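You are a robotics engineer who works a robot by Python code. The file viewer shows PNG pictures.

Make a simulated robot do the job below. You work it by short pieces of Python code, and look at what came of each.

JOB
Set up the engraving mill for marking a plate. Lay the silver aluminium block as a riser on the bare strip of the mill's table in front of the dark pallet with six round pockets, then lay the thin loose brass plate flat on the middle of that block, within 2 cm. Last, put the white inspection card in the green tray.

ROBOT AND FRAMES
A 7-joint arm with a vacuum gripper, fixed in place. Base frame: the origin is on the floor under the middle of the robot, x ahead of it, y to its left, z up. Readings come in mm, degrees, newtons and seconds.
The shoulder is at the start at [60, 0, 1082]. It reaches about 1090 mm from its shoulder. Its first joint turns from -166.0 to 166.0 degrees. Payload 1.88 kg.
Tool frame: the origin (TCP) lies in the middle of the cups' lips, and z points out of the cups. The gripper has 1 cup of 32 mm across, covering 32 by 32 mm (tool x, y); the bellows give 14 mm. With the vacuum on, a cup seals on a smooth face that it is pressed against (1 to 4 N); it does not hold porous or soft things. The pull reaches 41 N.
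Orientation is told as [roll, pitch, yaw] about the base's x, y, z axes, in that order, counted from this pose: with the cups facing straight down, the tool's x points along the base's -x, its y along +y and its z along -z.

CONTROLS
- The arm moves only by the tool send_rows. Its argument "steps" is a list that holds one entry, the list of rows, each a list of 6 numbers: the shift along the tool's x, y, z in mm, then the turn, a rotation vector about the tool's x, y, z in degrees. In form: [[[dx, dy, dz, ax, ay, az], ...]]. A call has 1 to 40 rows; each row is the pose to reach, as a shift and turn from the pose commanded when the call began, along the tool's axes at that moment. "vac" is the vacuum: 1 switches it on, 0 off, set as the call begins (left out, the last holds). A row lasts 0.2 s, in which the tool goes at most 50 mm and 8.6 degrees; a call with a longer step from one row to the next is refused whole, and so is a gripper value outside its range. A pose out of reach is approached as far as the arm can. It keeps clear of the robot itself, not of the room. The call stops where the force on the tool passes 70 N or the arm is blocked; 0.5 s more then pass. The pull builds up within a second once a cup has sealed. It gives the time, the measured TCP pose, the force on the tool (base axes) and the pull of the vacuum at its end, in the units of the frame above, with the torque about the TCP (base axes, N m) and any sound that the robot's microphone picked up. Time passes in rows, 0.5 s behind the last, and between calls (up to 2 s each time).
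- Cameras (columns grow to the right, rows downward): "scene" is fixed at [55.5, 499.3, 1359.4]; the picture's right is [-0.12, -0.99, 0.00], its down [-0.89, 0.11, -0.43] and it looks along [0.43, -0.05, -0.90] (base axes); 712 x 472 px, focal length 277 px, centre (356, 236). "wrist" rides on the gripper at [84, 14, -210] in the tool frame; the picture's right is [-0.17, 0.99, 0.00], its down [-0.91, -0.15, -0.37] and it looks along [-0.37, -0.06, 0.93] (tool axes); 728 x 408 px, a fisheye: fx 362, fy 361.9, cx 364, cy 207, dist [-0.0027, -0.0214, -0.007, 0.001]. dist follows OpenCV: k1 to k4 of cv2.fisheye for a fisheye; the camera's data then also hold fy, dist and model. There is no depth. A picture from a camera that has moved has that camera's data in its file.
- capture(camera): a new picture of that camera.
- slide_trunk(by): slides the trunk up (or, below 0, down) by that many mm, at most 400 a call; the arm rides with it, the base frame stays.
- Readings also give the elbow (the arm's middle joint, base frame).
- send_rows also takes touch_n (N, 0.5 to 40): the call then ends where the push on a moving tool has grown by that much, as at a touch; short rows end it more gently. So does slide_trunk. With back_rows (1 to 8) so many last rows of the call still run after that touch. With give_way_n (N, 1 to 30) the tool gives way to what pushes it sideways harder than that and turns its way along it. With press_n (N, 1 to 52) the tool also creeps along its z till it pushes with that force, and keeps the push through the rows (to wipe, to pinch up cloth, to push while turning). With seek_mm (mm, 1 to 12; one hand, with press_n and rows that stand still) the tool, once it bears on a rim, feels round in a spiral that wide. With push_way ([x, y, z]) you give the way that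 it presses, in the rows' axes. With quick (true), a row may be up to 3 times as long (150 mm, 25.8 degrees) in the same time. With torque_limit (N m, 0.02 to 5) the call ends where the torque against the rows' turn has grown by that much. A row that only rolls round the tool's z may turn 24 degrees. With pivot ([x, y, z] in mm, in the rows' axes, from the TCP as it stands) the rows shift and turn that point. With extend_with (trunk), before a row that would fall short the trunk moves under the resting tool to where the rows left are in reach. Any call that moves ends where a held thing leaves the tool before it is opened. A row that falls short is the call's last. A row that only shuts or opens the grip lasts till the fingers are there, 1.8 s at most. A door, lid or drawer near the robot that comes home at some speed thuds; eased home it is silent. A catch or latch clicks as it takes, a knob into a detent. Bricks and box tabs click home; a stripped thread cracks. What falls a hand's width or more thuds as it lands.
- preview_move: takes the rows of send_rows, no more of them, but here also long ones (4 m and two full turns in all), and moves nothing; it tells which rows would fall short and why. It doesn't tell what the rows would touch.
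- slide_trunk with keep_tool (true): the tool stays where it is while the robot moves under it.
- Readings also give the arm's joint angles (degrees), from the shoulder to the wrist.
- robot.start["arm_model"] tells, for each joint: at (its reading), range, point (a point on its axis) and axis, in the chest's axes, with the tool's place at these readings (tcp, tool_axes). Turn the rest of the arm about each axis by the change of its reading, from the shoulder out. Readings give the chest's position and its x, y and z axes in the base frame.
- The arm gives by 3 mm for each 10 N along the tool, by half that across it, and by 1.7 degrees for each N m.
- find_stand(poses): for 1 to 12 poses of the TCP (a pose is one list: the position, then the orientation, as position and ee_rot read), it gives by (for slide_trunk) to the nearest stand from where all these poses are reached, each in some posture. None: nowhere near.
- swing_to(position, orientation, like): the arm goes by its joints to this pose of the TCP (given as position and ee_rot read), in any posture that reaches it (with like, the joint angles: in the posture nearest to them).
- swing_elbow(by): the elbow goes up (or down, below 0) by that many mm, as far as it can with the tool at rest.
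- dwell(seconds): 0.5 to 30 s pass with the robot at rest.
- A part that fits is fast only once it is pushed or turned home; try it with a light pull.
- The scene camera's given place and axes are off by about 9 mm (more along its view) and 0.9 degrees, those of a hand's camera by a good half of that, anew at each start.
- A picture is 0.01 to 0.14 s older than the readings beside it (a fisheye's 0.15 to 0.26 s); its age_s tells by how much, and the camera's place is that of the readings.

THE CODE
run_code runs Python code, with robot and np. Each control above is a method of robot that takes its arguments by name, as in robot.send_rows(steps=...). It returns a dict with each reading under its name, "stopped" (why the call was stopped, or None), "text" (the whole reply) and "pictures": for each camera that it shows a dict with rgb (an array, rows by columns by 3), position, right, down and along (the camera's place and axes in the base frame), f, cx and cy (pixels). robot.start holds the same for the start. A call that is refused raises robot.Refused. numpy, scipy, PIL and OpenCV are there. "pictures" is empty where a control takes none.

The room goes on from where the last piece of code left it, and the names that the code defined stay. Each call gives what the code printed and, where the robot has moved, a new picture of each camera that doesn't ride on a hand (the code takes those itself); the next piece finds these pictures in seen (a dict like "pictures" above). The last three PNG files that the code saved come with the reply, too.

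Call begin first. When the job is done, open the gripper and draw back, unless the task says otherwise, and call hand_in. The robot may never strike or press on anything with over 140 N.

Request:
begin()

```text
The code runs in /workdir/runs/start0.
time_s: 0.0
position: [499.1, 130.2, 973.9]
ee_rot: [0.1, 0.0, 0.0]
force: [-0.2, 0.0, -0.7]
moment: [0.01, 0.02, -0.02]
pull: 0.1
joint angles: [-16.4, 0.6, 20.7, 100.7, -18.6, 68.0, -2.2]
elbow: [162.6, 32.3, 1449.8]
trunk travel left (down, up): [-525.0, 65.0]
chest position: [0.8, 0.1, 1081.6]
chest axes: [[1.0, 0.0, -0.0003], [0.0, 1.0, -0.0006], [0.0003, 0.0006, 1.0]]
at 0 s; pictures: scene
```

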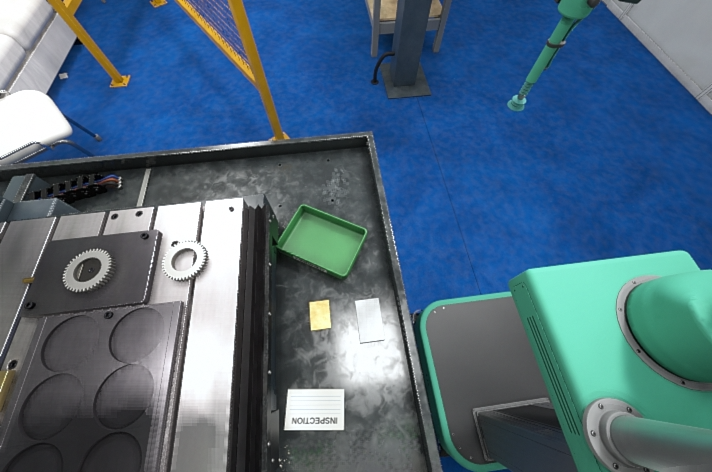

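```python
from PIL import Image
import cv2
s=robot.start
for k,v in s.items():
    if k!='pictures': print(k,v)
for k,v in s['pictures'].items():
    print(k,{a:b for a,b in v.items() if a!='rgb'})
r=robot.capture(camera='wrist')
w=r['pictures']['wrist']
print({a:b for a,b in w.items() if a!='rgb'})
Image.fromarray(w['rgb']).save('w0.png')
Image.fromarray(s['pictures']['scene']['rgb']).resize((2136,1416),Image.LANCZOS).save('s0.png')
```

```text
stopped None
text time_s: 0.0
position: [499.1, 130.2, 973.9]
ee_rot: [0.1, 0.0, 0.0]
force: [-0.2, 0.0, -0.7]
moment: [0.01, 0.02, -0.02]
pull: 0.1
joint angles: [-16.4, 0.6, 20.7, 100.7, -18.6, 68.0, -2.2]
elbow: [162.6, 32.3, 1449.8]
trunk travel left (down, up): [-525.0, 65.0]
chest position: [0.8, 0.1, 1081.6]
chest axes: [[1.0, 0.0, -0.0003], [0.0, 1.0, -0.0006], [0.0003, 0.0006, 1.0]]
time_s 0.0
position [499.1, 130.2, 973.9]
ee_rot [0.1, 0.0, 0.0]
force [-0.2, 0.0, -0.7]
moment [0.01, 0.02, -0.02]
pull 0.1
joint angles [-16.4, 0.6, 20.7, 100.7, -18.6, 68.0, -2.2]
elbow [162.6, 32.3, 1449.8]
trunk travel left (down, up) [-525.0, 65.0]
chest position [0.8, 0.1, 1081.6]
chest axes [[1.0, 0.0, -0.0003], [0.0, 1.0, -0.0006], [0.0003, 0.0006, 1.0]]
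arm_model {'at': [-16.41, 0.59, 20.74, 100.74, -18.64, 68.0, -2.24], 'range': [[-164.0, 164.0], [-84.0, 118.0], [-26.0, 95.0], [2.0, 147.0], [-164.0, 164.0], [-164.0, 164.0], [-172.0, 172.0]], 'point': [[59.7, -0.5, -172.4], [59.7, -0.6, 0.6], [61.6, -0.2, 198.9], [166.0, 30.5, 369.2], [285.7, 65.8, 337.8], [497.1, 128.1, 199.7], [497.1, 128.2, 129.7]], 'axis': [[0.0003, 0.0006, -1.0], [-0.2825, 0.9593, 0.0005], [-0.2825, 0.9593, 0.0005], [-0.2825, 0.9593, 0.0005], [0.813, 0.2397, -0.5306], [0.0339, 0.8656, -0.4996], [0.0003, 0.0006, -1.0]], 'slides': [False, False, False, False, False, False, False], 'tcp': [497.2, 128.3, -106.3], 'tool_axes': [[-1.0, 0.0, -0.0003], [0.0, 1.0, 0.0006], [0.0003, 0.0006, -1.0]]}
scene {'position': array([  55.5,  499.3, 1359.4]), 'right': array([-0.1208, -0.9927,  0.    ]), 'down': array([-0.8949,  0.1089, -0.4327]), 'along': array([ 0.4295, -0.0523, -0.9015]), 'f': 276.9, 'cx': 356.0, 'cy': 236.0, 'age_s': 0.08}
wrist {'position': array([ 413.3,  142. , 1184.7]), 'right': array([1.660e-01, 9.862e-01, 1.000e-04]), 'down': array([ 0.9143, -0.1538,  0.3748]), 'along': array([ 0.3696, -0.0621, -0.9271]), 'f': 362.0, 'cx': 364.0, 'cy': 207.0, 'fy': 361.9, 'dist': array([-0.0027, -0.0214, -0.007 ,  0.001 ]), 'model': 'fisheye', 'age_s': 0.217}
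{'position': array([ 413.3,  142. , 1184.7]), 'right': array([1.660e-01, 9.862e-01, 1.000e-04]), 'down': array([ 0.9143, -0.1538,  0.3748]), 'along': array([ 0.3696, -0.0621, -0.9271]), 'f': 362.0, 'cx': 364.0, 'cy': 207.0, 'fy': 361.9, 'dist': array([-0.0027, -0.0214, -0.007 ,  0.001 ]), 'model': 'fisheye', 'age_s': 0.217}
at 0 s; pictures: w0.png
```

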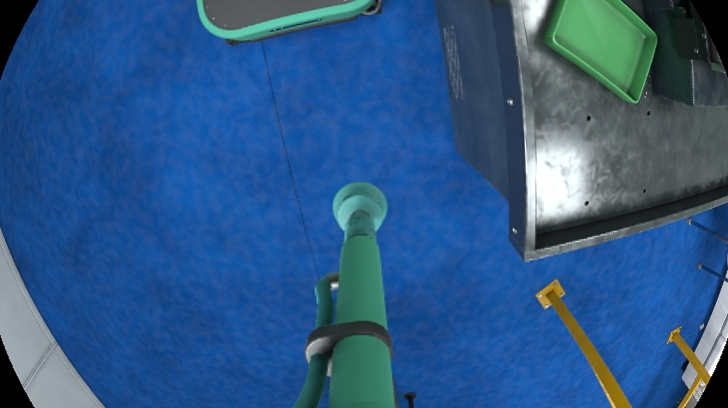

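View /workdir/runs/start0/s0.png

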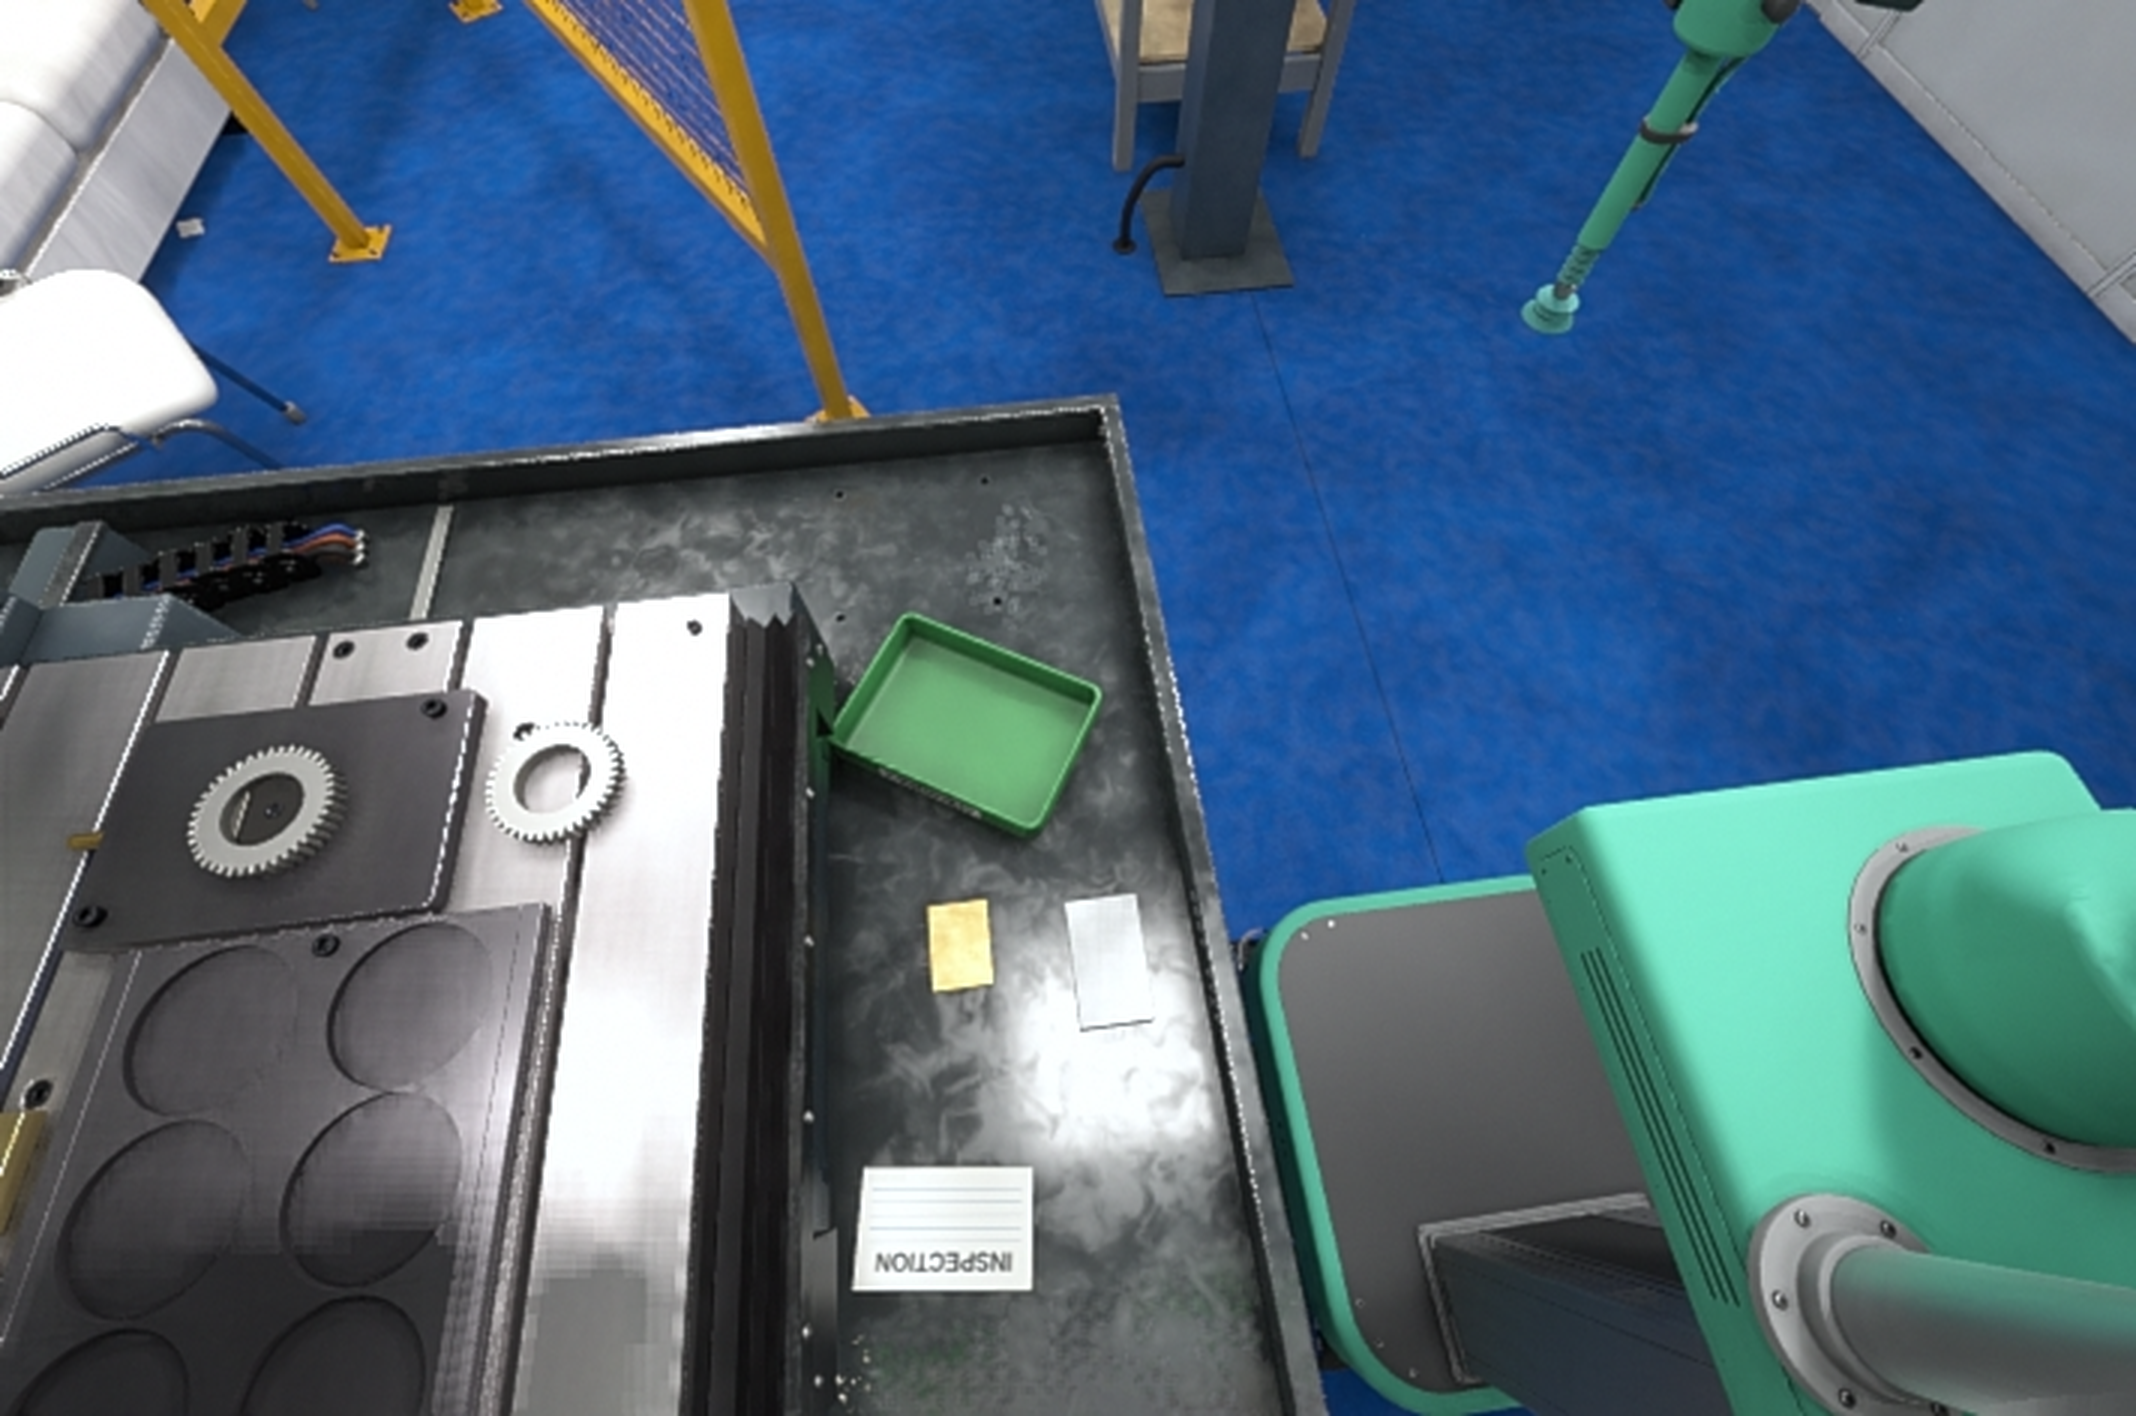

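```python
from scipy.spatial.transform import Rotation as Rot
def ray(c,u,v):
    if c.get('model')=='fisheye':
        xd=(u-c['cx'])/c['f']; yd=(v-c['cy'])/c['fy']
        td=np.hypot(xd,yd); t=td; k=c['dist']
        for _ in range(20):
            t=td/(1+k[0]*t**2+k[1]*t**4+k[2]*t**6+k[3]*t**8)
        s=np.sin(t)/td if td>1e-9 else 1
        d=xd*s*np.array(c['right'])+yd*s*np.array(c['down'])+np.cos(t)*np.array(c['along'])
    else:
        d=(u-c['cx'])/c['f']*np.array(c['right'])+(v-c['cy'])/c['f']*np.array(c['down'])+np.array(c['along'])
    return np.array(c['position'],float),d/np.linalg.norm(d)
def proj(c,P):
    P=np.asarray(P,float)
    q=P-np.array(c['position']); x=q@np.array(c['right']); y=q@np.array(c['down']); z=q@np.array(c['along'])
    if c.get('model')=='fisheye':
        r=np.hypot(x,y); t=np.arctan2(r,z); k=c['dist']
        td=t*(1+k[0]*t**2+k[1]*t**4+k[2]*t**6+k[3]*t**8)
        return np.stack([c['cx']+c['f']*td*x/np.maximum(r,1e-9), c['cy']+c['fy']*td*y/np.maximum(r,1e-9)],-1)
    return np.stack([c['cx']+c['f']*x/z,c['cy']+c['f']*y/z],-1)
def onz(c,u,v,z):
    o,d=ray(c,u,v); return o+d*(z-o[2])/d[2]
def tri(obs):
    A=np.zeros((3,3));b=np.zeros(3);rs=[]
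    for c,u,v in obs:
        o,d=ray(c,u,v); M=np.eye(3)-np.outer(d,d); A+=M;b+=M@o; rs.append((o,M))
    P=np.linalg.solve(A,b)
    return P.round(1),[round(float(np.linalg.norm(M@(P-o))),1) for o,M in rs]
S0=robot.start['pictures']['scene']; W0=w
print(tri([(S0,303,205),(W0,637,102)]))
print(tri([(S0,367,230),(W0,547,40)]))
print(tri([(S0,277,246),(W0,657,36)]))
print(tri([(S0,371.5,132),(W0,524,261)]))
print(tri([(S0,328,160),(W0,586.5,203)]))
print(tri([(S0,279.5,164.5),(W0,645,190.5)]))
print(tri([(S0,332,200),(W0,588.5,118)]))
print(tri([(S0,280,206),(W0,648,113)]))
print(proj(S0,[499.1,130.2,973.9]))
```

```text
(array([497.6, 600.5, 681.6]), [2.7, 2.7])
(array([397.4, 425.8, 670. ]), [1.4, 1.4])
(array([376.1, 673.9, 681.6]), [1.7, 1.7])
(array([756.5, 363.5, 681. ]), [3.2, 3.2])
(array([691.2, 516.7, 637.6]), [1.5, 1.5])
(array([688.6, 676.3, 640.5]), [1.1, 1.1])
(array([531. , 516.4, 638. ]), [0.7, 0.7])
(array([529.1, 675.8, 637.4]), [0.8, 0.8])
[511.41077047 101.67967027]
at 0 s; pictures: none, as the robot has not moved
```

```python
for n,(u,v),z in [('block',(369.5,320),650),('brass',(320,315),640),('card',(315,409),640),('tray',(322,241),675),('strip',(208,380),780),('strip',(208,380),740),('tablecorner',(243,198),760),('tablecorner',(243,198),800),('panrim',(440,470),680)]:
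    print(n,z,onz(S0,u,v,z).round(0))
R0=np.diag([-1.,1,-1])
def Rof(e): return Rot.from_euler('xyz',e,degrees=True).as_matrix()@R0
state={'p':np.array(robot.start['position']),'e':np.array(robot.start['ee_rot'])}
def rows_to(p,e=None,step=40,ang=7,p0=None,e0=None):
    p0=state['p'] if p0 is None else np.array(p0,float); e0=state['e'] if e0 is None else e0
    Ra=Rof(e0); Rb=Ra if e is None else Rof(e)
    d=Ra.T@(np.array(p,float)-p0); rv=Rot.from_matrix(Ra.T@Rb).as_rotvec(degrees=True)
    n=int(max(1,np.ceil(np.linalg.norm(d)/step),np.ceil(np.linalg.norm(rv)/ang)))
    return [[*(d*(i+1)/n),*(rv*(i+1)/n)] for i in range(n)]
def L(rows): return [[[float(x) for x in r] for r in rows]]
print(robot.preview_move(steps=L(rows_to([380,430,974],[0,0,0])))['text'])
print(robot.preview_move(steps=L(rows_to([300,480,974],[0,0,45])))['text'])
print(robot.find_stand(poses=[[230,480,640,0,0,60],[250,600,640,0,0,60],[50,560,640,0,0,90],[400,560,650,0,0,60],[150,780,780,0,0,80]]))
```

```text
block 650 [160. 453. 650.]
brass 640 [189. 575. 640.]
card 640 [-13. 599. 640.]
tray 675 [378. 553. 675.]
strip 780 [ 70. 774. 780.]
strip 740 [ 71. 793. 740.]
tablecorner 760 [484. 740. 760.]
tablecorner 800 [455. 724. 800.]
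panrim 680 [-139.  359.  680.]
every row is in reach
every row is in reach
{'stopped': None, 'text': 'by: None', 'by': None, 'pictures': {}}
at 0 s; pictures: scene
```

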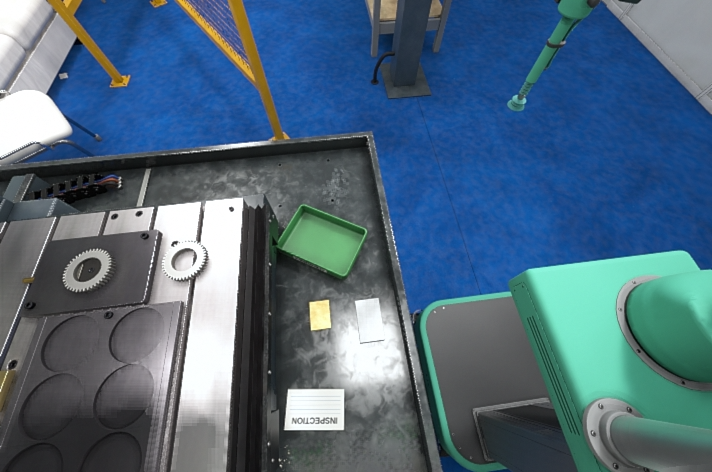

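```python
def upd(r,show=True):
    state['p']=np.array(r['position'],float); state['e']=np.array(r['ee_rot'],float); state['r']=r
    if show: print({k:r.get(k) for k in ['stopped','time_s','position','ee_rot','force','moment','pull','joint angles','elbow','chest position']}, [l for l in r['text'].split('\n') if 'sound' in l.lower() or 'short' in l.lower()])
    return r
cmd={'p':np.array([499.1,130.2,973.9]),'e':np.array([0,0,0.])}
def go(p,e=None,step=35,ang=6,**kw):
    rows=rows_to(p,e,step,ang)
    pv=robot.preview_move(steps=L(rows))['text']
    if 'every row is in reach' not in pv:
        print('PREVIEW:',pv); return None
    return upd(robot.send_rows(steps=L(rows),**kw))
pics={}
def cap(name,cam='wrist',scale=2):
    c=robot.capture(camera=cam)['pictures'][cam]; pics[name]=c
    im=Image.fromarray(c['rgb']); im.resize((im.width*scale,im.height*scale),Image.LANCZOS).save(name+'.png'); return c
for p in [[160,453,650,0,0,60],[189,575,640,0,0,60],[-13,599,640,0,0,90],[378,553,650,0,0,60],[70,780,780,0,0,80]]:
    print(p,robot.find_stand(poses=[p])['text'])
go([360,400,974],[0,0,55])
robot.dwell(seconds=0.5)
cap('w1')
```

```text
[160, 453, 650, 0, 0, 60] by: 0.0
[189, 575, 640, 0, 0, 60] by: 0.0
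[-13, 599, 640, 0, 0, 90] by: 0.0
[378, 553, 650, 0, 0, 60] by: -100.0
[70, 780, 780, 0, 0, 80] by: None
{'stopped': None, 'time_s': 2.5, 'position': [357.6, 400.1, 972.1], 'ee_rot': [-0.3, 0.0, 55.0], 'force': [-0.1, 0.2, 0.1], 'moment': [-0.01, 0.02, 0.01], 'pull': 0.0, 'joint angles': [-53.4, 7.1, 19.2, 94.0, -19.5, 70.1, -20.9], 'elbow': [150.2, 115.2, 1439.5], 'chest position': [-0.1, 1.0, 1080.6]} []
at 3 s; pictures: scene, w1.png
```

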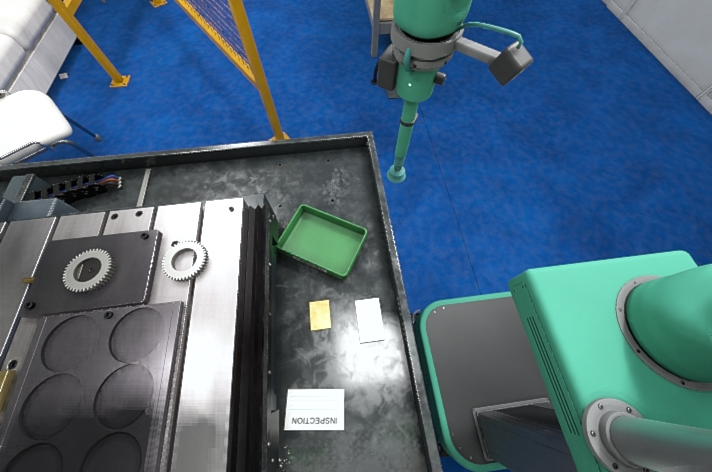

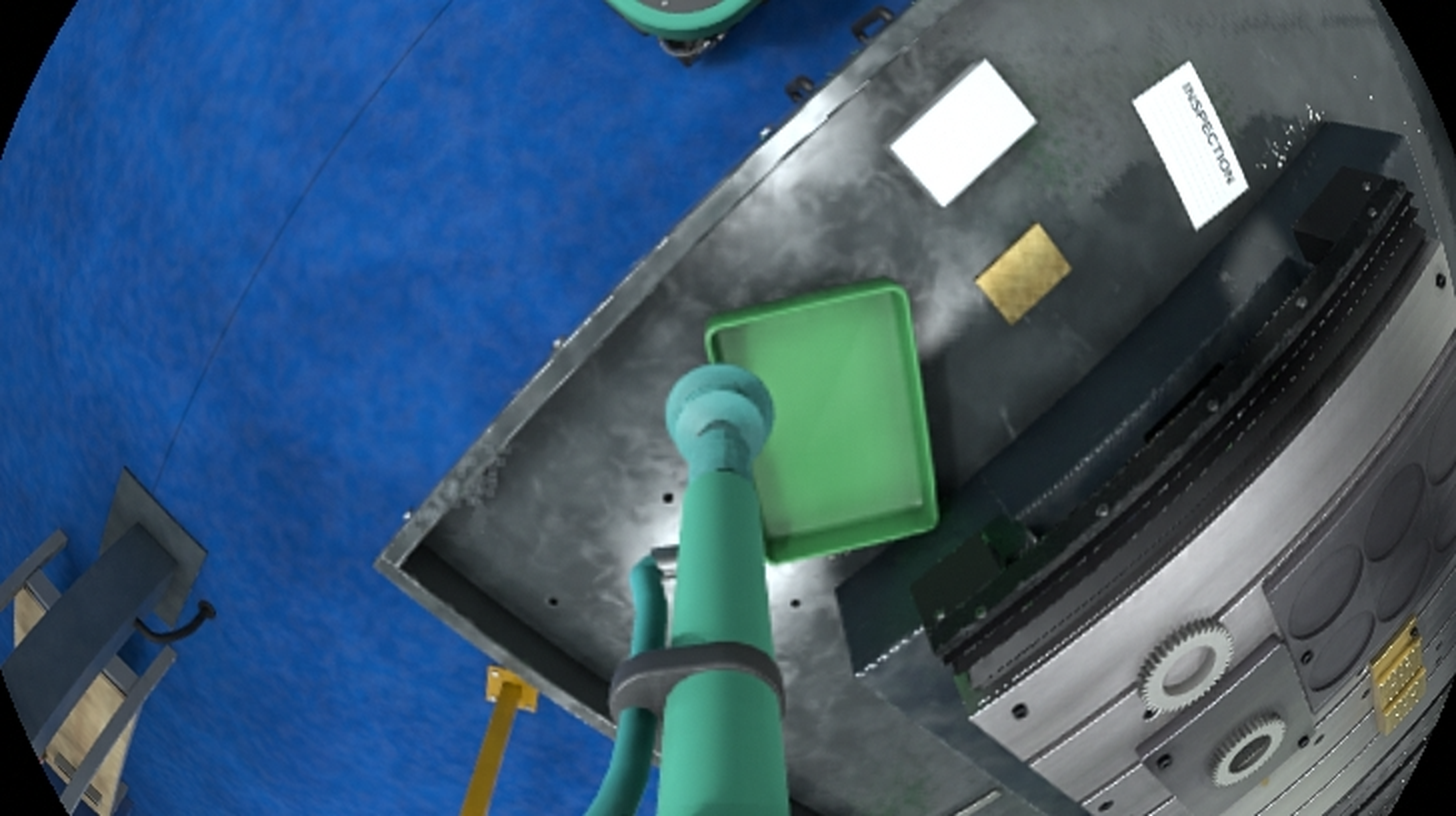

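```python
W1=pics['w1']
def T(su,sv,wu,wv,W=W1): return tri([(S0,(su+.5)/3-.5,(sv+.5)/3-.5),(W,(wu+.5)/2-.5,(wv+.5)/2-.5)])
print('table corner',T(729,594,972,717))
print('table bolt',T(695,627,1019,711))
print('pallet corner',T(545,904,1264,585))
print('pallet bolt',T(326,944,1306,657))
print('block',T(1064,902,891,147),T(1135,894,944,207),T(1081,1029,1036,121),T(1152,1021,986,60))
print('block b',T(1135,894,891,147),T(1064,902,944,207))
print('brass',T(927,905,1012,324),T(986,899,976,282),T(993,985,1038,224),T(933,991,1071,268))
print('card',T(864,1167,1197,229),T(1031,1167,1133,102),T(1032,1290,1190,62),T(853,1290,1249,187))
print('tray',T(908,615,770,563),T(1101,690,706,325),T(1030,835,903,280),T(831,738,938,528))
```

```text
table corner (array([427.5, 708.1, 846.1]), [3.7, 3.7])
table bolt (array([401.2, 730.6, 847.2]), [3.9, 3.9])
pallet corner (array([207. , 806.3, 846. ]), [0.2, 0.2])
pallet bolt (array([197. , 927.6, 854.9]), [1.6, 1.6])
block (array([217.1, 459.4, 577.4]), [26.2, 26.2]) (array([212.2, 447.2, 726.3]), [22.9, 22.9]) (array([111.6, 483.6, 645.1]), [1.0, 1.0]) (array([110.5, 424.3, 638.8]), [0.1, 0.1])
block b (array([214.9, 423.8, 642.5]), [1.6, 1.6]) (array([214.9, 485.2, 644.3]), [1.2, 1.2])
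brass (array([230. , 604. , 628.5]), [0.7, 0.7]) (array([230.6, 553.6, 627.1]), [2.4, 2.4]) (array([157.7, 553.7, 624.6]), [2.4, 2.4]) (array([158.1, 603.2, 626.3]), [1.3, 1.3])
card (array([ 33.8, 661.5, 628.5]), [0.2, 0.2]) (array([ 18. , 533.7, 624.8]), [0.2, 0.2]) (array([-60.3, 541.7, 625.8]), [1.1, 1.1]) (array([-44.6, 671.3, 626.7]), [0.6, 0.6])
tray (array([510.4, 605.5, 667.2]), [4.7, 4.7]) (array([409.2, 426.2, 652.6]), [0.9, 0.9]) (array([277.2, 507.4, 643.6]), [0.2, 0.2]) (array([385.3, 679.6, 670.9]), [5.0, 5.0])
at 3 s; pictures: none, as the robot has not moved
```

```python
for p in [[50,755,862,0,0,90],[50,755,900,0,0,90],[50,745,862,0,0,90],[100,755,862,0,0,90]]:
    print(p,robot.find_stand(poses=[p])['text'])
go([200,470,900],[0,0,90])
robot.dwell(seconds=0.5)
cap('w2')
```

```text
[50, 755, 862, 0, 0, 90] by: None
[50, 755, 900, 0, 0, 90] by: None
[50, 745, 862, 0, 0, 90] by: None
[100, 755, 862, 0, 0, 90] by: None
{'stopped': None, 'time_s': 5.3, 'position': [202.8, 468.0, 902.4], 'ee_rot': [0.3, -0.1, 90.0], 'force': [0.8, -1.0, 0.5], 'moment': [0.0, 0.02, 0.02], 'pull': 0.0, 'joint angles': [-72.8, 8.6, 24.0, 97.2, -15.3, 58.7, -33.2], 'elbow': [110.1, 160.5, 1425.1], 'chest position': [-0.5, 1.0, 1080.6]} []
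at 6 s; pictures: scene, w2.png
```

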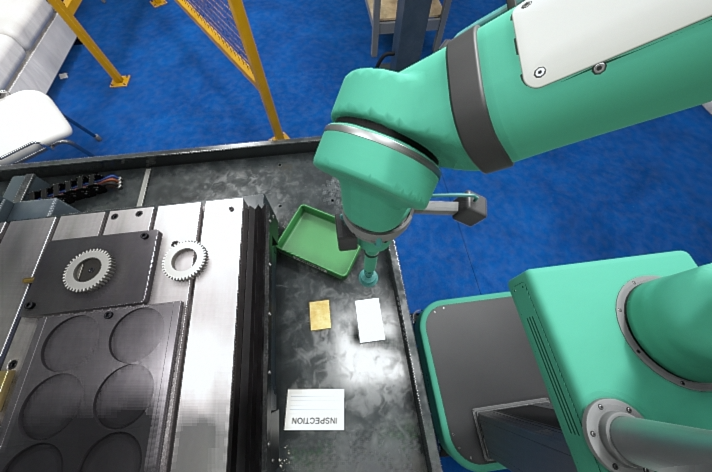

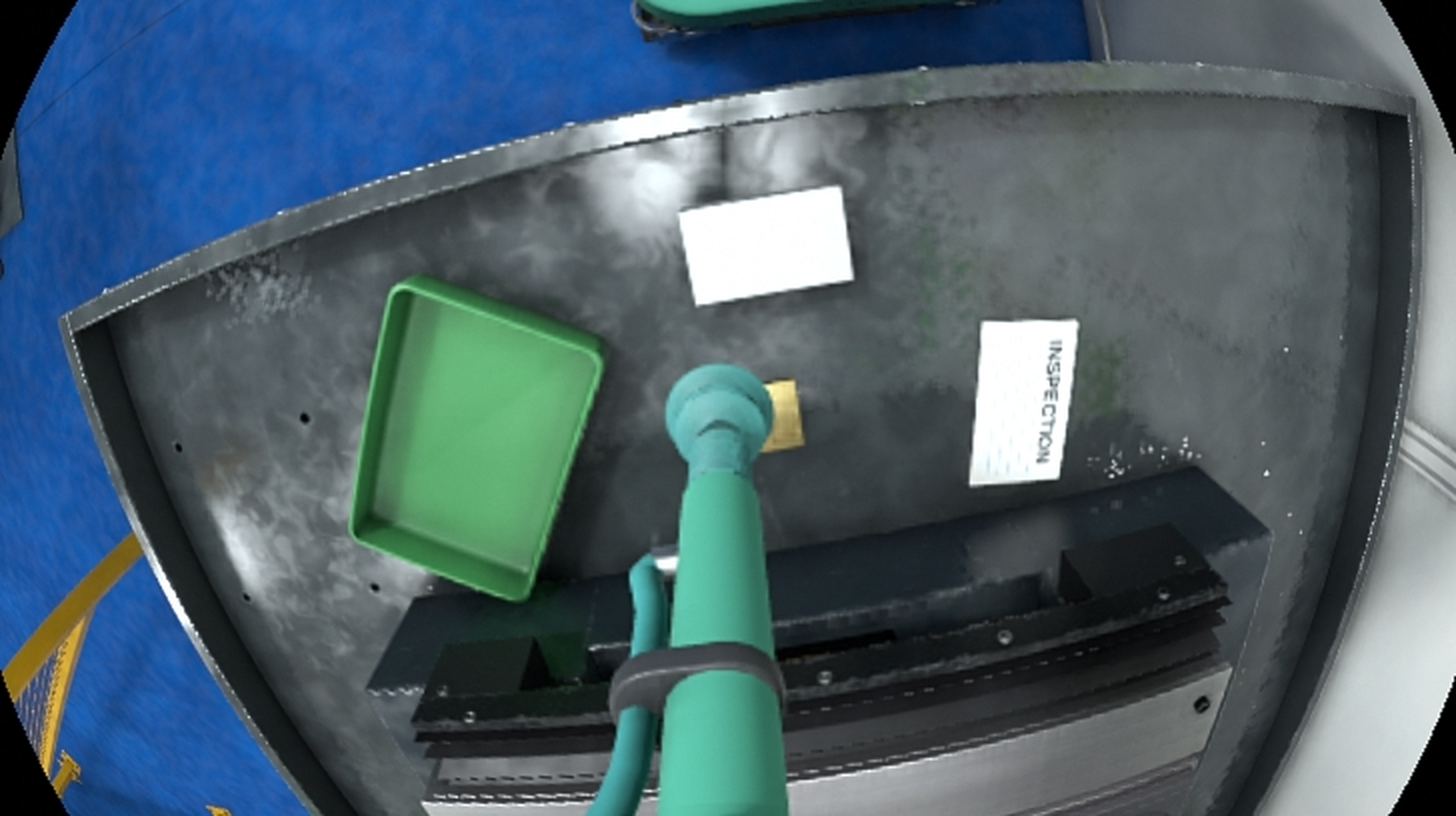

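```python
for y in [690,710,730,745,760,775]:
    for z in [865,900]:
        print(y,z,robot.find_stand(poses=[[55,y,z,0,0,90]])['text'], '|', robot.preview_move(steps=L(rows_to([55,y,z],[0,0,90])))['text'])
W2=pics['w2']
def H(u,v): return ((u+.5)/2-.5,(v+.5)/2-.5)
def S3(u,v): return ((u+.5)/3-.5,(v+.5)/3-.5)
for a,b in [((891,147),(679,212)),((944,207),(697,305)),((1036,121),(854,279)),((986,60),(840,185)),((1197,229),(970,486)),((1133,102),(982,321)),((1190,62),(1078,320)),((1249,187),(1058,479)),((972,717),(422,802)),((1440,281),(1202,705))]:
    print(tri([(W1,*H(*a)),(W2,*H(*b))]))
```

```text
690 865 by: 0.0 | every row is in reach
690 900 by: 0.0 | every row is in reach
710 865 by: 0.0 | every row is in reach
710 900 by: 0.0 | every row is in reach
730 865 by: 0.0 | every row is in reach
730 900 by: 0.0 | every row is in reach
745 865 by: None | every row is in reach
745 900 by: None | every row is in reach
760 865 by: None | every row is in reach
760 900 by: None | every row is in reach
775 865 by: None | every row is in reach
775 900 by: None | every row is in reach
(array([222.8, 420.1, 684.9]), [1.8, 1.8])
(array([222.2, 477.1, 685.2]), [2.1, 2.1])
(array([125.7, 476.2, 683.4]), [2.3, 2.3])
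(array([126.9, 418.7, 684.8]), [1.9, 1.9])
(array([ 58.1, 633.6, 680.2]), [1.9, 1.9])
(array([ 42.3, 518.5, 672.7]), [1.4, 1.4])
(array([-29. , 526.8, 673.3]), [1.5, 1.5])
(array([ -7.7, 637.6, 687. ]), [1.7, 1.7])
(array([423.5, 692.8, 865.4]), [1.6, 1.6])
(array([-34.3, 699.5, 873.4]), [0.6, 0.6])
at 6 s; pictures: scene
```

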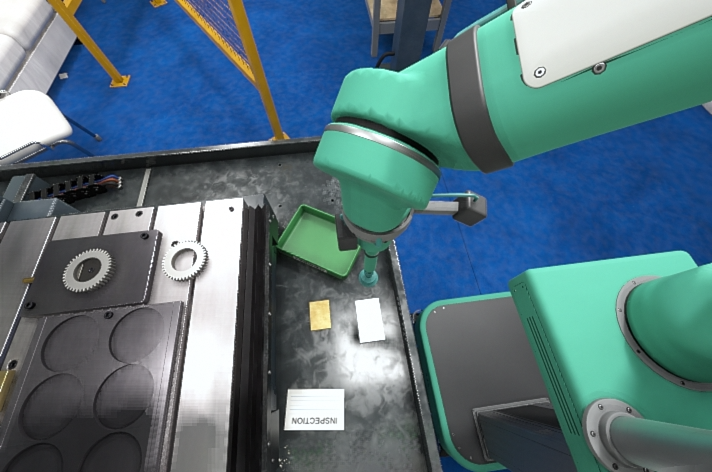

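```python
go([290,500,860],[0,0,90]); robot.dwell(seconds=0.5); cap('w3')
go([90,480,820],[0,0,90]); robot.dwell(seconds=0.5); cap('w4')
go([170,520,930],[0,0,90]); 
go([150,660,950],[0,0,90]); robot.dwell(seconds=0.5); cap('w5')
```

```text
{'stopped': None, 'time_s': 6.9, 'position': [287.9, 499.4, 861.1], 'ee_rot': [0.2, -0.1, 90.0], 'force': [0.0, -0.3, 0.3], 'moment': [-0.01, 0.01, 0.0], 'pull': 0.1, 'joint angles': [-65.3, 19.7, 23.4, 87.4, -15.2, 57.7, -40.4], 'elbow': [157.3, 210.2, 1386.8], 'chest position': [-0.3, 1.2, 1080.6]} []
{'stopped': None, 'time_s': 9.1, 'position': [89.3, 482.5, 817.5], 'ee_rot': [-0.6, 0.0, 90.1], 'force': [0.2, 0.2, -0.3], 'moment': [0.0, 0.04, 0.0], 'pull': 0.0, 'joint angles': [-86.9, 12.3, 30.6, 97.4, -12.8, 46.1, -14.7], 'elbow': [70.0, 204.6, 1394.6], 'chest position': [-1.5, 2.4, 1081.9]} []
{'stopped': None, 'time_s': 11.1, 'position': [170.3, 519.4, 930.3], 'ee_rot': [0.1, 0.4, 90.1], 'force': [0.9, 0.0, -0.3], 'moment': [-0.02, 0.01, 0.03], 'pull': 0.0, 'joint angles': [-77.9, 13.6, 20.9, 89.1, -18.0, 66.5, -30.5], 'elbow': [100.5, 186.1, 1418.3], 'chest position': [-1.3, 2.4, 1081.9]} []
{'stopped': None, 'time_s': 12.5, 'position': [150.7, 659.6, 952.0], 'ee_rot': [0.1, -0.1, 89.8], 'force': [-1.3, 0.0, 0.1], 'moment': [-0.01, 0.0, 0.0], 'pull': 0.0, 'joint angles': [-82.0, 36.3, 10.7, 62.0, -23.9, 83.8, -32.1], 'elbow': [99.1, 288.2, 1348.0], 'chest position': [-1.3, 2.7, 1081.9]} []
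at 13 s; pictures: scene, w3.png, w4.png, w5.png
```

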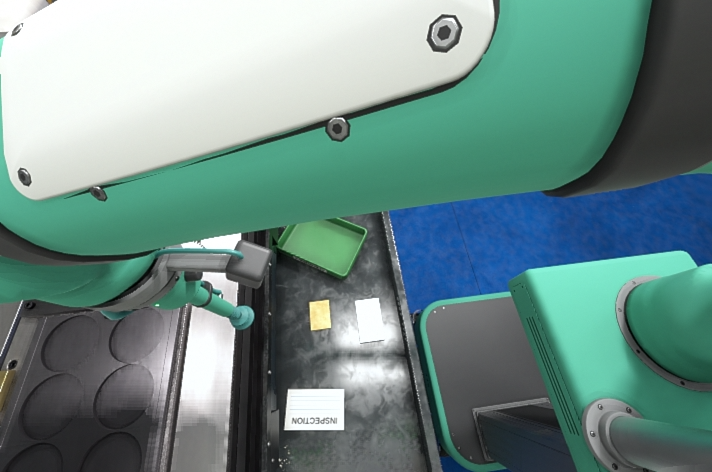

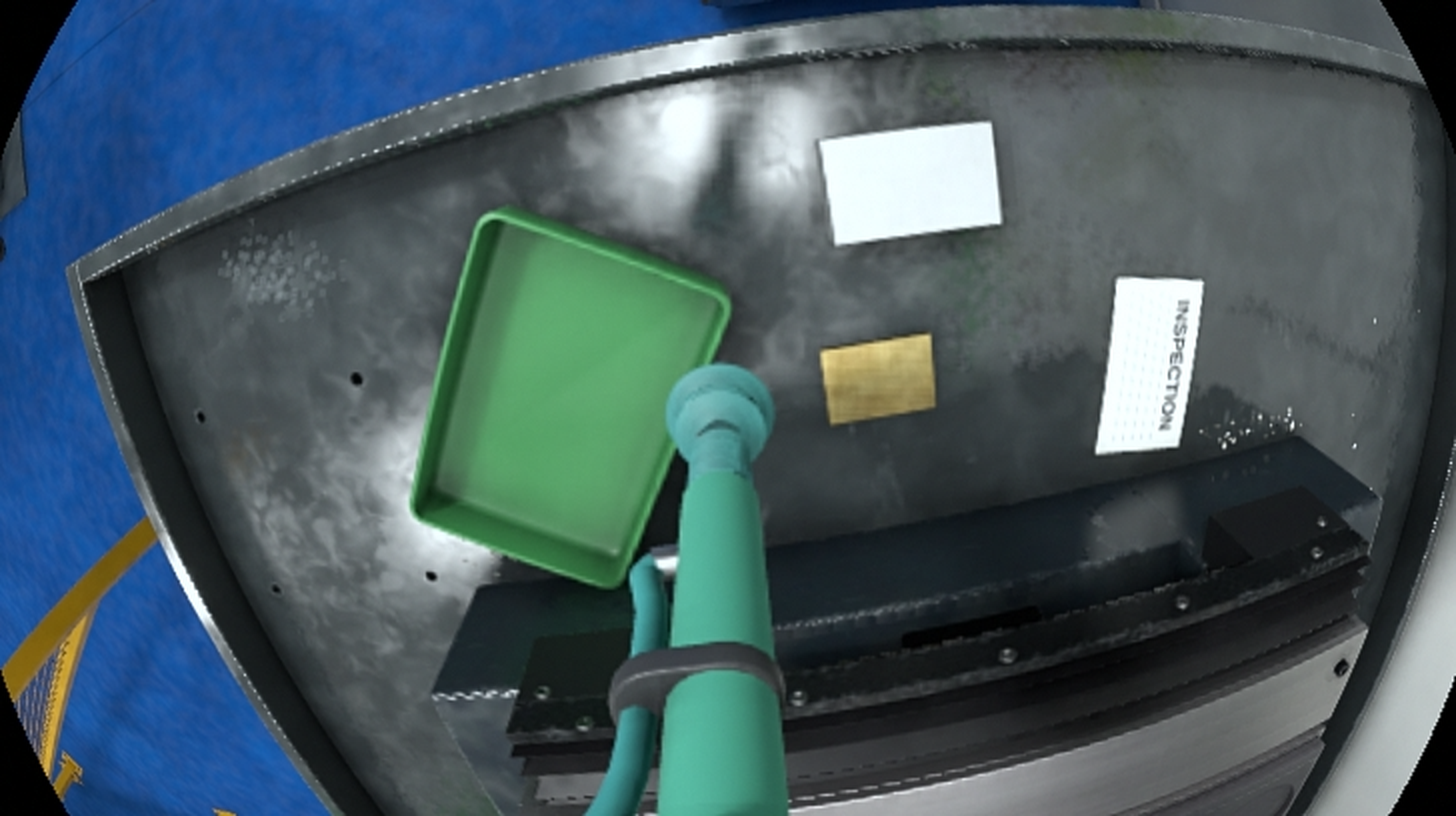

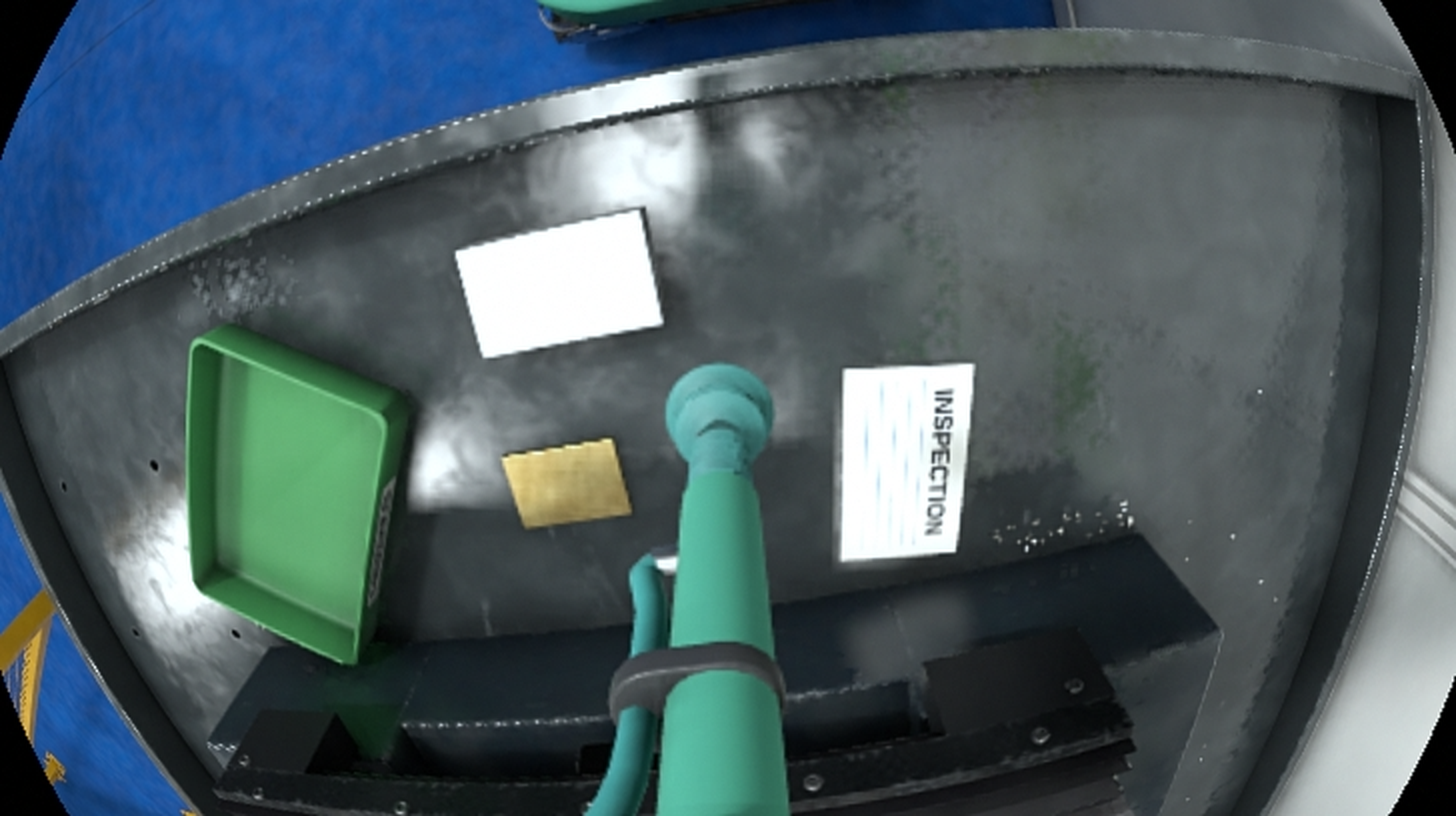

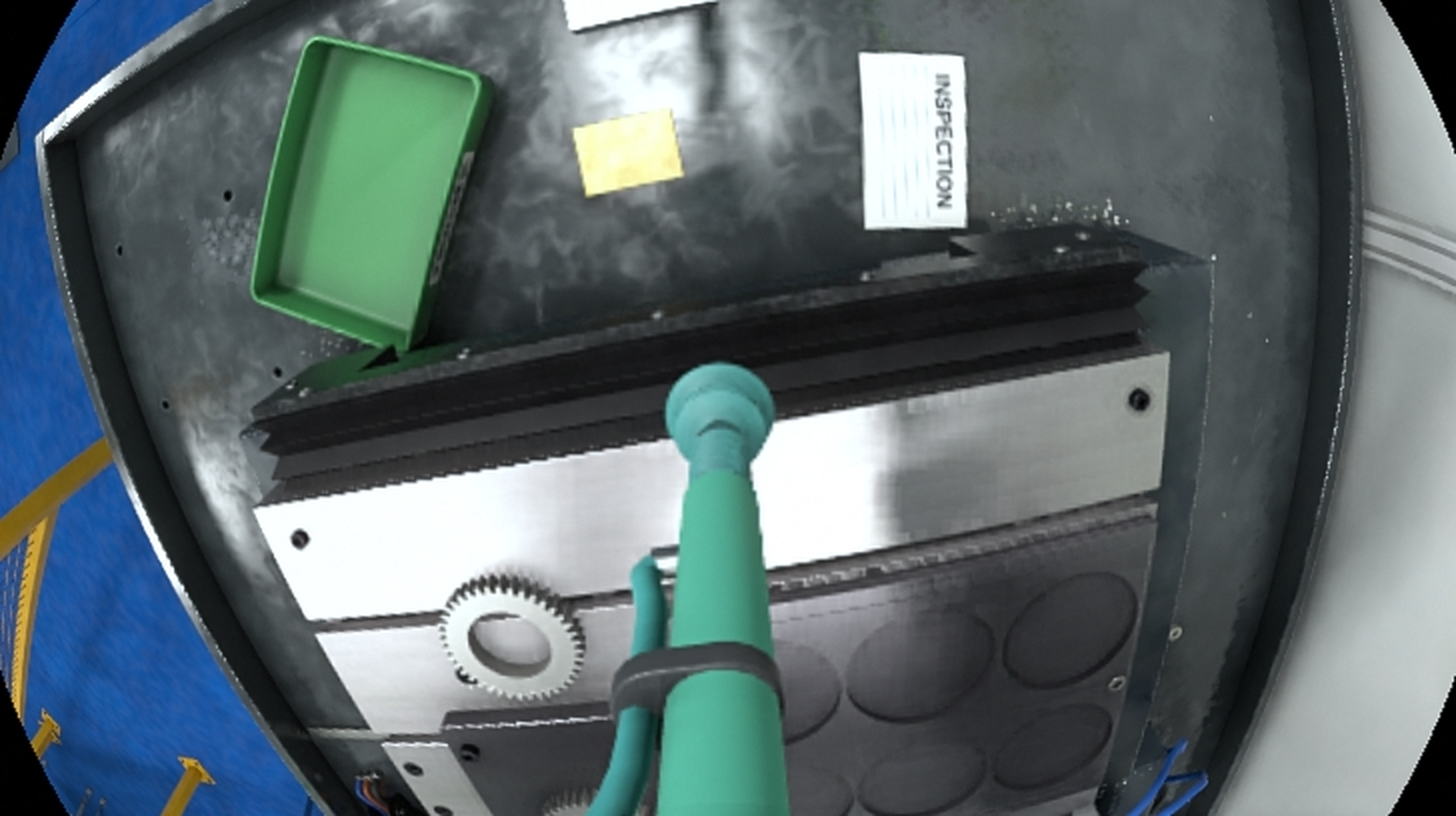

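```python
from scipy.optimize import least_squares
pics['w0']=W0; pics['s0']=S0
O={ # in enlarged pixel coordinates (s0: x3, w1..: x2, w0: given x2)
'blkA':{'s0':(1135,894),'w1':(891,147),'w2':(679,212),'w3':(819,141),'w4':(455,251)},
'blkB':{'s0':(1064,902),'w1':(944,207),'w2':(697,305),'w3':(836,245),'w4':(483,358),'w5':(570,31)},
'blkC':{'s0':(1081,1029),'w1':(1036,121),'w2':(854,279),'w3':(1002,223),'w4':(662,323)},
'blkD':{'s0':(1152,1021),'w1':(986,60),'w2':(840,185),'w3':(991,121),'w4':(640,208)},
'brA':{'s0':(986,899),'w1':(976,282),'w3':(820,351),'w4':(502,456),'w5':(573,128)},
'brB':{'s0':(927,905),'w1':(1012,324),'w3':(831,424),'w4':(524,528),'w5':(587,196)},
'brC':{'s0':(933,991),'w1':(1071,268),'w2':(804,444),'w3':(935,406),'w4':(632,514),'w5':(683,176)},
'brD':{'s0':(993,985),'w1':(1038,224),'w2':(795,379),'w3':(931,334),'w4':(612,438),'w5':(670,108)},
'cA':{'s0':(1031,1167),'w1':(1133,102),'w2':(982,321),'w3':(1117,277),'w4':(843,369),'w5':(859,53)},
'cB':{'s0':(864,1167),'w1':(1197,229),'w2':(970,486),'w3':(1095,454),'w4':(839,561),'w5':(865,228)},
'cC':{'s0':(853,1290),'w1':(1249,187),'w2':(1058,479),'w3':(1178,447),'w4':(955,552),'w5':(966,226)},
'cD':{'s0':(1032,1290),'w1':(1190,62),'w2':(1078,320),'w3':(1203,280),'w4':(974,364),'w5':(964,56)},
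'h1':{'s0':(997,601),'w0':(1177.5,236.5),'w1':(668,497),'w2':(304,418),'w3':(356,379),'w4':(154,465),'w5':(227,195)},
'h2':{'s0':(984,481),'w0':(1173.5,406.5),'w1':(553,601),'w2':(178,447),'w3':(200,416),'w4':(64,486),'w5':(120,250)},
'h3':{'s0':(841,618),'w0':(1296.5,226.5),'w1':(795,603),'w2':(374,587),'w3':(431,576),'w4':(235,634),'w5':(277,372)},
'h4':{'s0':(839,494),'w0':(1290.5,381.5),'w2':(246,597),'w3':(276,589),'w4':(136,632),'w5':(165,405)},
'tc1':{'s0':(729,594),'w1':(972,717),'w2':(422,802),'w5':(254,508)},
'tb1':{'s0':(695,627),'w1':(1019,711),'w5':(299,539)},
'tb2':{'w1':(1440,281),'w2':(1202,705),'w3':(1342,667),'w5':(1139,399)},
'tc2':{'w2':(1232,667),'w3':(1367,627),'w5':(1169,352)},
'fb':{'s0':(433,708),'w1':(1164,761),'w5':(470,752)},
'pc':{'s0':(1115,396),'w0':(1048.5,522.5),'w1':(375,565),'w2':(59,319),'w3':(66,270),'w5':(36,136)},
'bs1':{'w1':(1103,511),'w3':(798,698),'w4':(401,807),'w5':(463,353),'s0':(809,792)},
'bs2':{'w1':(1214,406),'w2':(825,677),'w3':(1008,655),'w5':(657,315),'s0':(809,940)},
'bs3':{'w1':(1301,302),'w2':(1005,637),'w3':(1182,602),'w4':(813,783),'w5':(865,276),'s0':(808,1115)},
}
def adj(c,x):
    B=np.array([c['right'],c['down'],c['along']]).T
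    B2=B@Rot.from_rotvec(x[3:6],degrees=True).as_matrix()
    d=dict(c); d['position']=np.array(c['position'])+B@x[:3]; d['right'],d['down'],d['along']=B2.T; return d
def px(n,uv): return S3(*uv) if n[0]=='s' else H(*uv)
def BA(O,verbose=True):
    names=list(O); views=sorted({v for o in O.values() for v in o if v[0]=='w'})
    P0=np.array([tri([(pics[v],*px(v,uv)) for v,uv in O[n].items()])[0] for n in names])
    nv=len(views)
    def cams(x):
        C={'s0':adj(S0,x[:6])}
        for i,v in enumerate(views): C[v]=adj(adj(pics[v],x[6:12]),x[12+6*i:18+6*i])
        return C
    def f(x):
        C=cams(x); P=x[12+6*nv:].reshape(-1,3); r=[]
        for n,p in zip(names,P):
            for v,uv in O[n].items(): r+=list((proj(C[v],p)-px(v,uv))/0.5)
        r+=list(x[:3]/7)+list(x[3:6]/0.6)+list(x[6:9]/4)+list(x[9:12]/0.4)
        for i in range(nv): r+=list(x[12+6*i:15+6*i]/1.0)+list(x[15+6*i:18+6*i]/0.12)
        return np.array(r)
    s=least_squares(f,np.r_[np.zeros(12+6*nv),P0.ravel()],loss='soft_l1',x_scale='jac')
    x=s.x; C=cams(x); P=dict(zip(names,x[12+6*nv:].reshape(-1,3)))
    if verbose:
        print('scene',x[:6].round(2),'wrist',x[6:12].round(2))
        for i,v in enumerate(views): print(v,x[12+6*i:18+6*i].round(2))
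        for n in names: print(n,P[n].round(1),[round(float(np.linalg.norm(proj(C[v],P[n])-px(v,uv))),1) for v,uv in O[n].items()])
    return x,C,P
X,C,P=BA(O)
```

```text
scene [-6.51 -4.78 -2.32  0.42  0.12 -0.07] wrist [ 2.9   0.08  1.43 -0.39  0.49  0.42]
w0 [ 0.09  0.03  0.13  0.   -0.02  0.01]
w1 [-0.28  0.13 -0.36 -0.02  0.02  0.02]
w2 [ 0.16  1.14  0.39 -0.05  0.    0.02]
w3 [-0.64 -0.82 -0.7   0.01  0.06 -0.07]
w4 [-0.08  0.45  0.12 -0.03 -0.02  0.05]
w5 [ 1.27 -0.94  0.43  0.07 -0.01 -0.01]
blkA [217.8 429.2 671.5] [0.1, 0.4, 0.2, 0.3, 0.2]
blkB [217.4 488.2 672.7] [0.3, 0.2, 0.2, 0.1, 0.1, 0.2]
blkC [118.4 487.3 673.3] [0.1, 0.6, 0.2, 0.3, 0.2]
blkD [118.3 428.3 670.8] [1.2, 0.4, 0.4, 0.4, 0.4]
brA [232.2 554.6 652.8] [0.4, 0.7, 0.2, 0.3, 0.4]
brB [231.8 603.2 655. ] [0.8, 0.5, 0.3, 0.3, 0.3]
brC [163.  603.2 653.2] [0.2, 0.5, 0.1, 0.1, 1.0, 0.2]
brD [163.  554.3 653.3] [0.5, 0.5, 0.2, 0.5, 0.5, 0.3]
cA [ 28.  535.4 650.7] [0.4, 0.2, 0.5, 0.4, 0.1, 0.2]
cB [ 43.1 660.4 653.1] [0.1, 0.8, 0.3, 0.5, 0.3, 0.1]
cC [-32.2 669.4 653. ] [0.3, 0.3, 0.4, 0.4, 0.1, 0.5]
cD [-48.1 544.4 650.6] [0.5, 0.4, 0.2, 0.2, 0.3, 0.2]
h1 [537.2 519.3 648. ] [0.2, 0.0, 0.5, 0.2, 0.1, 0.2, 0.2]
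h2 [697.  520.1 647.4] [0.3, 0.2, 0.2, 0.2, 0.6, 0.1, 0.3]
h3 [536.1 678.3 648.8] [0.2, 0.4, 0.4, 0.2, 0.3, 0.4, 0.2]
h4 [695.9 679.6 648.6] [0.3, 0.6, 0.1, 0.4, 0.3, 0.1]
tc1 [427.  708.5 857.5] [0.1, 0.3, 0.4, 0.2]
tb1 [400.8 730.4 859.8] [0.5, 0.1, 0.2]
tb2 [-53.9 727.  861.5] [0.4, 0.2, 0.2, 0.1]
tc2 [-75.  706.7 856.6] [0.2, 0.4, 0.3]
fb [347.4 888.3 874.4] [0.1, 0.2, 0.2]
pc [760.4 368.4 692.9] [0.3, 0.3, 0.3, 0.2, 0.5, 0.5]
bs1 [276.2 655.  832.5] [0.4, 0.1, 0.3, 0.3, 0.2]
bs2 [176.9 654.6 831.6] [0.6, 0.4, 0.4, 0.6, 0.3]
bs3 [ 77.2 653.9 828.1] [0.7, 0.2, 0.2, 0.5, 0.4, 0.4]
at 13 s; pictures: none, as the robot has not moved
```

```python
def ortho(c,z,x0,x1,y0,y1,s=2,grid=50,marks=()):
    xs=np.arange(x0,x1,1/s); ys=np.arange(y1,y0,-1/s)
    XX,YY=np.meshgrid(xs,ys); uv=proj(c,np.stack([XX,YY,np.full_like(XX,z)],-1)).astype(np.float32)
    im=cv2.remap(c['rgb'],uv[...,0],uv[...,1],cv2.INTER_CUBIC)
    if grid:
        for x in range(int(np.ceil(x0/grid))*grid,x1,grid):
            u=int((x-x0)*s); cv2.line(im,(u,0),(u,8),(255,0,0),1); cv2.putText(im,str(x),(u+2,20),0,0.45,(255,0,0),1)
            for y in range(int(np.ceil(y0/grid))*grid,y1,grid): cv2.drawMarker(im,(u,int((y1-y)*s)),(255,0,0),0,7,1)
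        for y in range(int(np.ceil(y0/grid))*grid,y1,grid): cv2.putText(im,str(y),(2,int((y1-y)*s)+4),0,0.45,(255,0,0),1)
    for m in marks: cv2.drawMarker(im,(int((m[0]-x0)*s),int((y1-m[1])*s)),(0,0,255),1,12,1)
    return im
Image.fromarray(np.vstack([ortho(C['w5'],857.5,-150,500,650,950),ortho(C['s0'],857.5,-150,500,650,950)])).save('o1.png')
Image.fromarray(np.hstack([ortho(C['w3'],690,230,560,380,720),ortho(C['w5'],690,230,560,380,720)])).save('o2.png')
for a in [{'w2':(408,280),'w3':(493,211),'w4':(197,337),'w5':(313,39)},{'w2':(604,350),'w3':(730,297),'w4':(387,414),'w5':(482,77)},{'w2':(524,599),'w3':(620,586),'w4':(354,662),'w5':(407,349)},{'w2':(351,533),'w3':(413,513),'w4':(193,589),'w5':(252,298)}]:
    print(tri([(C[v],*H(*uv)) for v,uv in a.items()]))
```

```text
(array([397.9, 433.6, 686. ]), [4.0, 0.6, 1.7, 3.1])
(array([279.7, 505.2, 682.8]), [1.8, 0.6, 0.9, 0.3])
(array([382.1, 677.4, 688.4]), [1.1, 1.0, 0.7, 0.7])
(array([507.1, 606.1, 687.6]), [2.0, 1.6, 2.2, 1.9])
at 13 s; pictures: o1.png, o2.png
```

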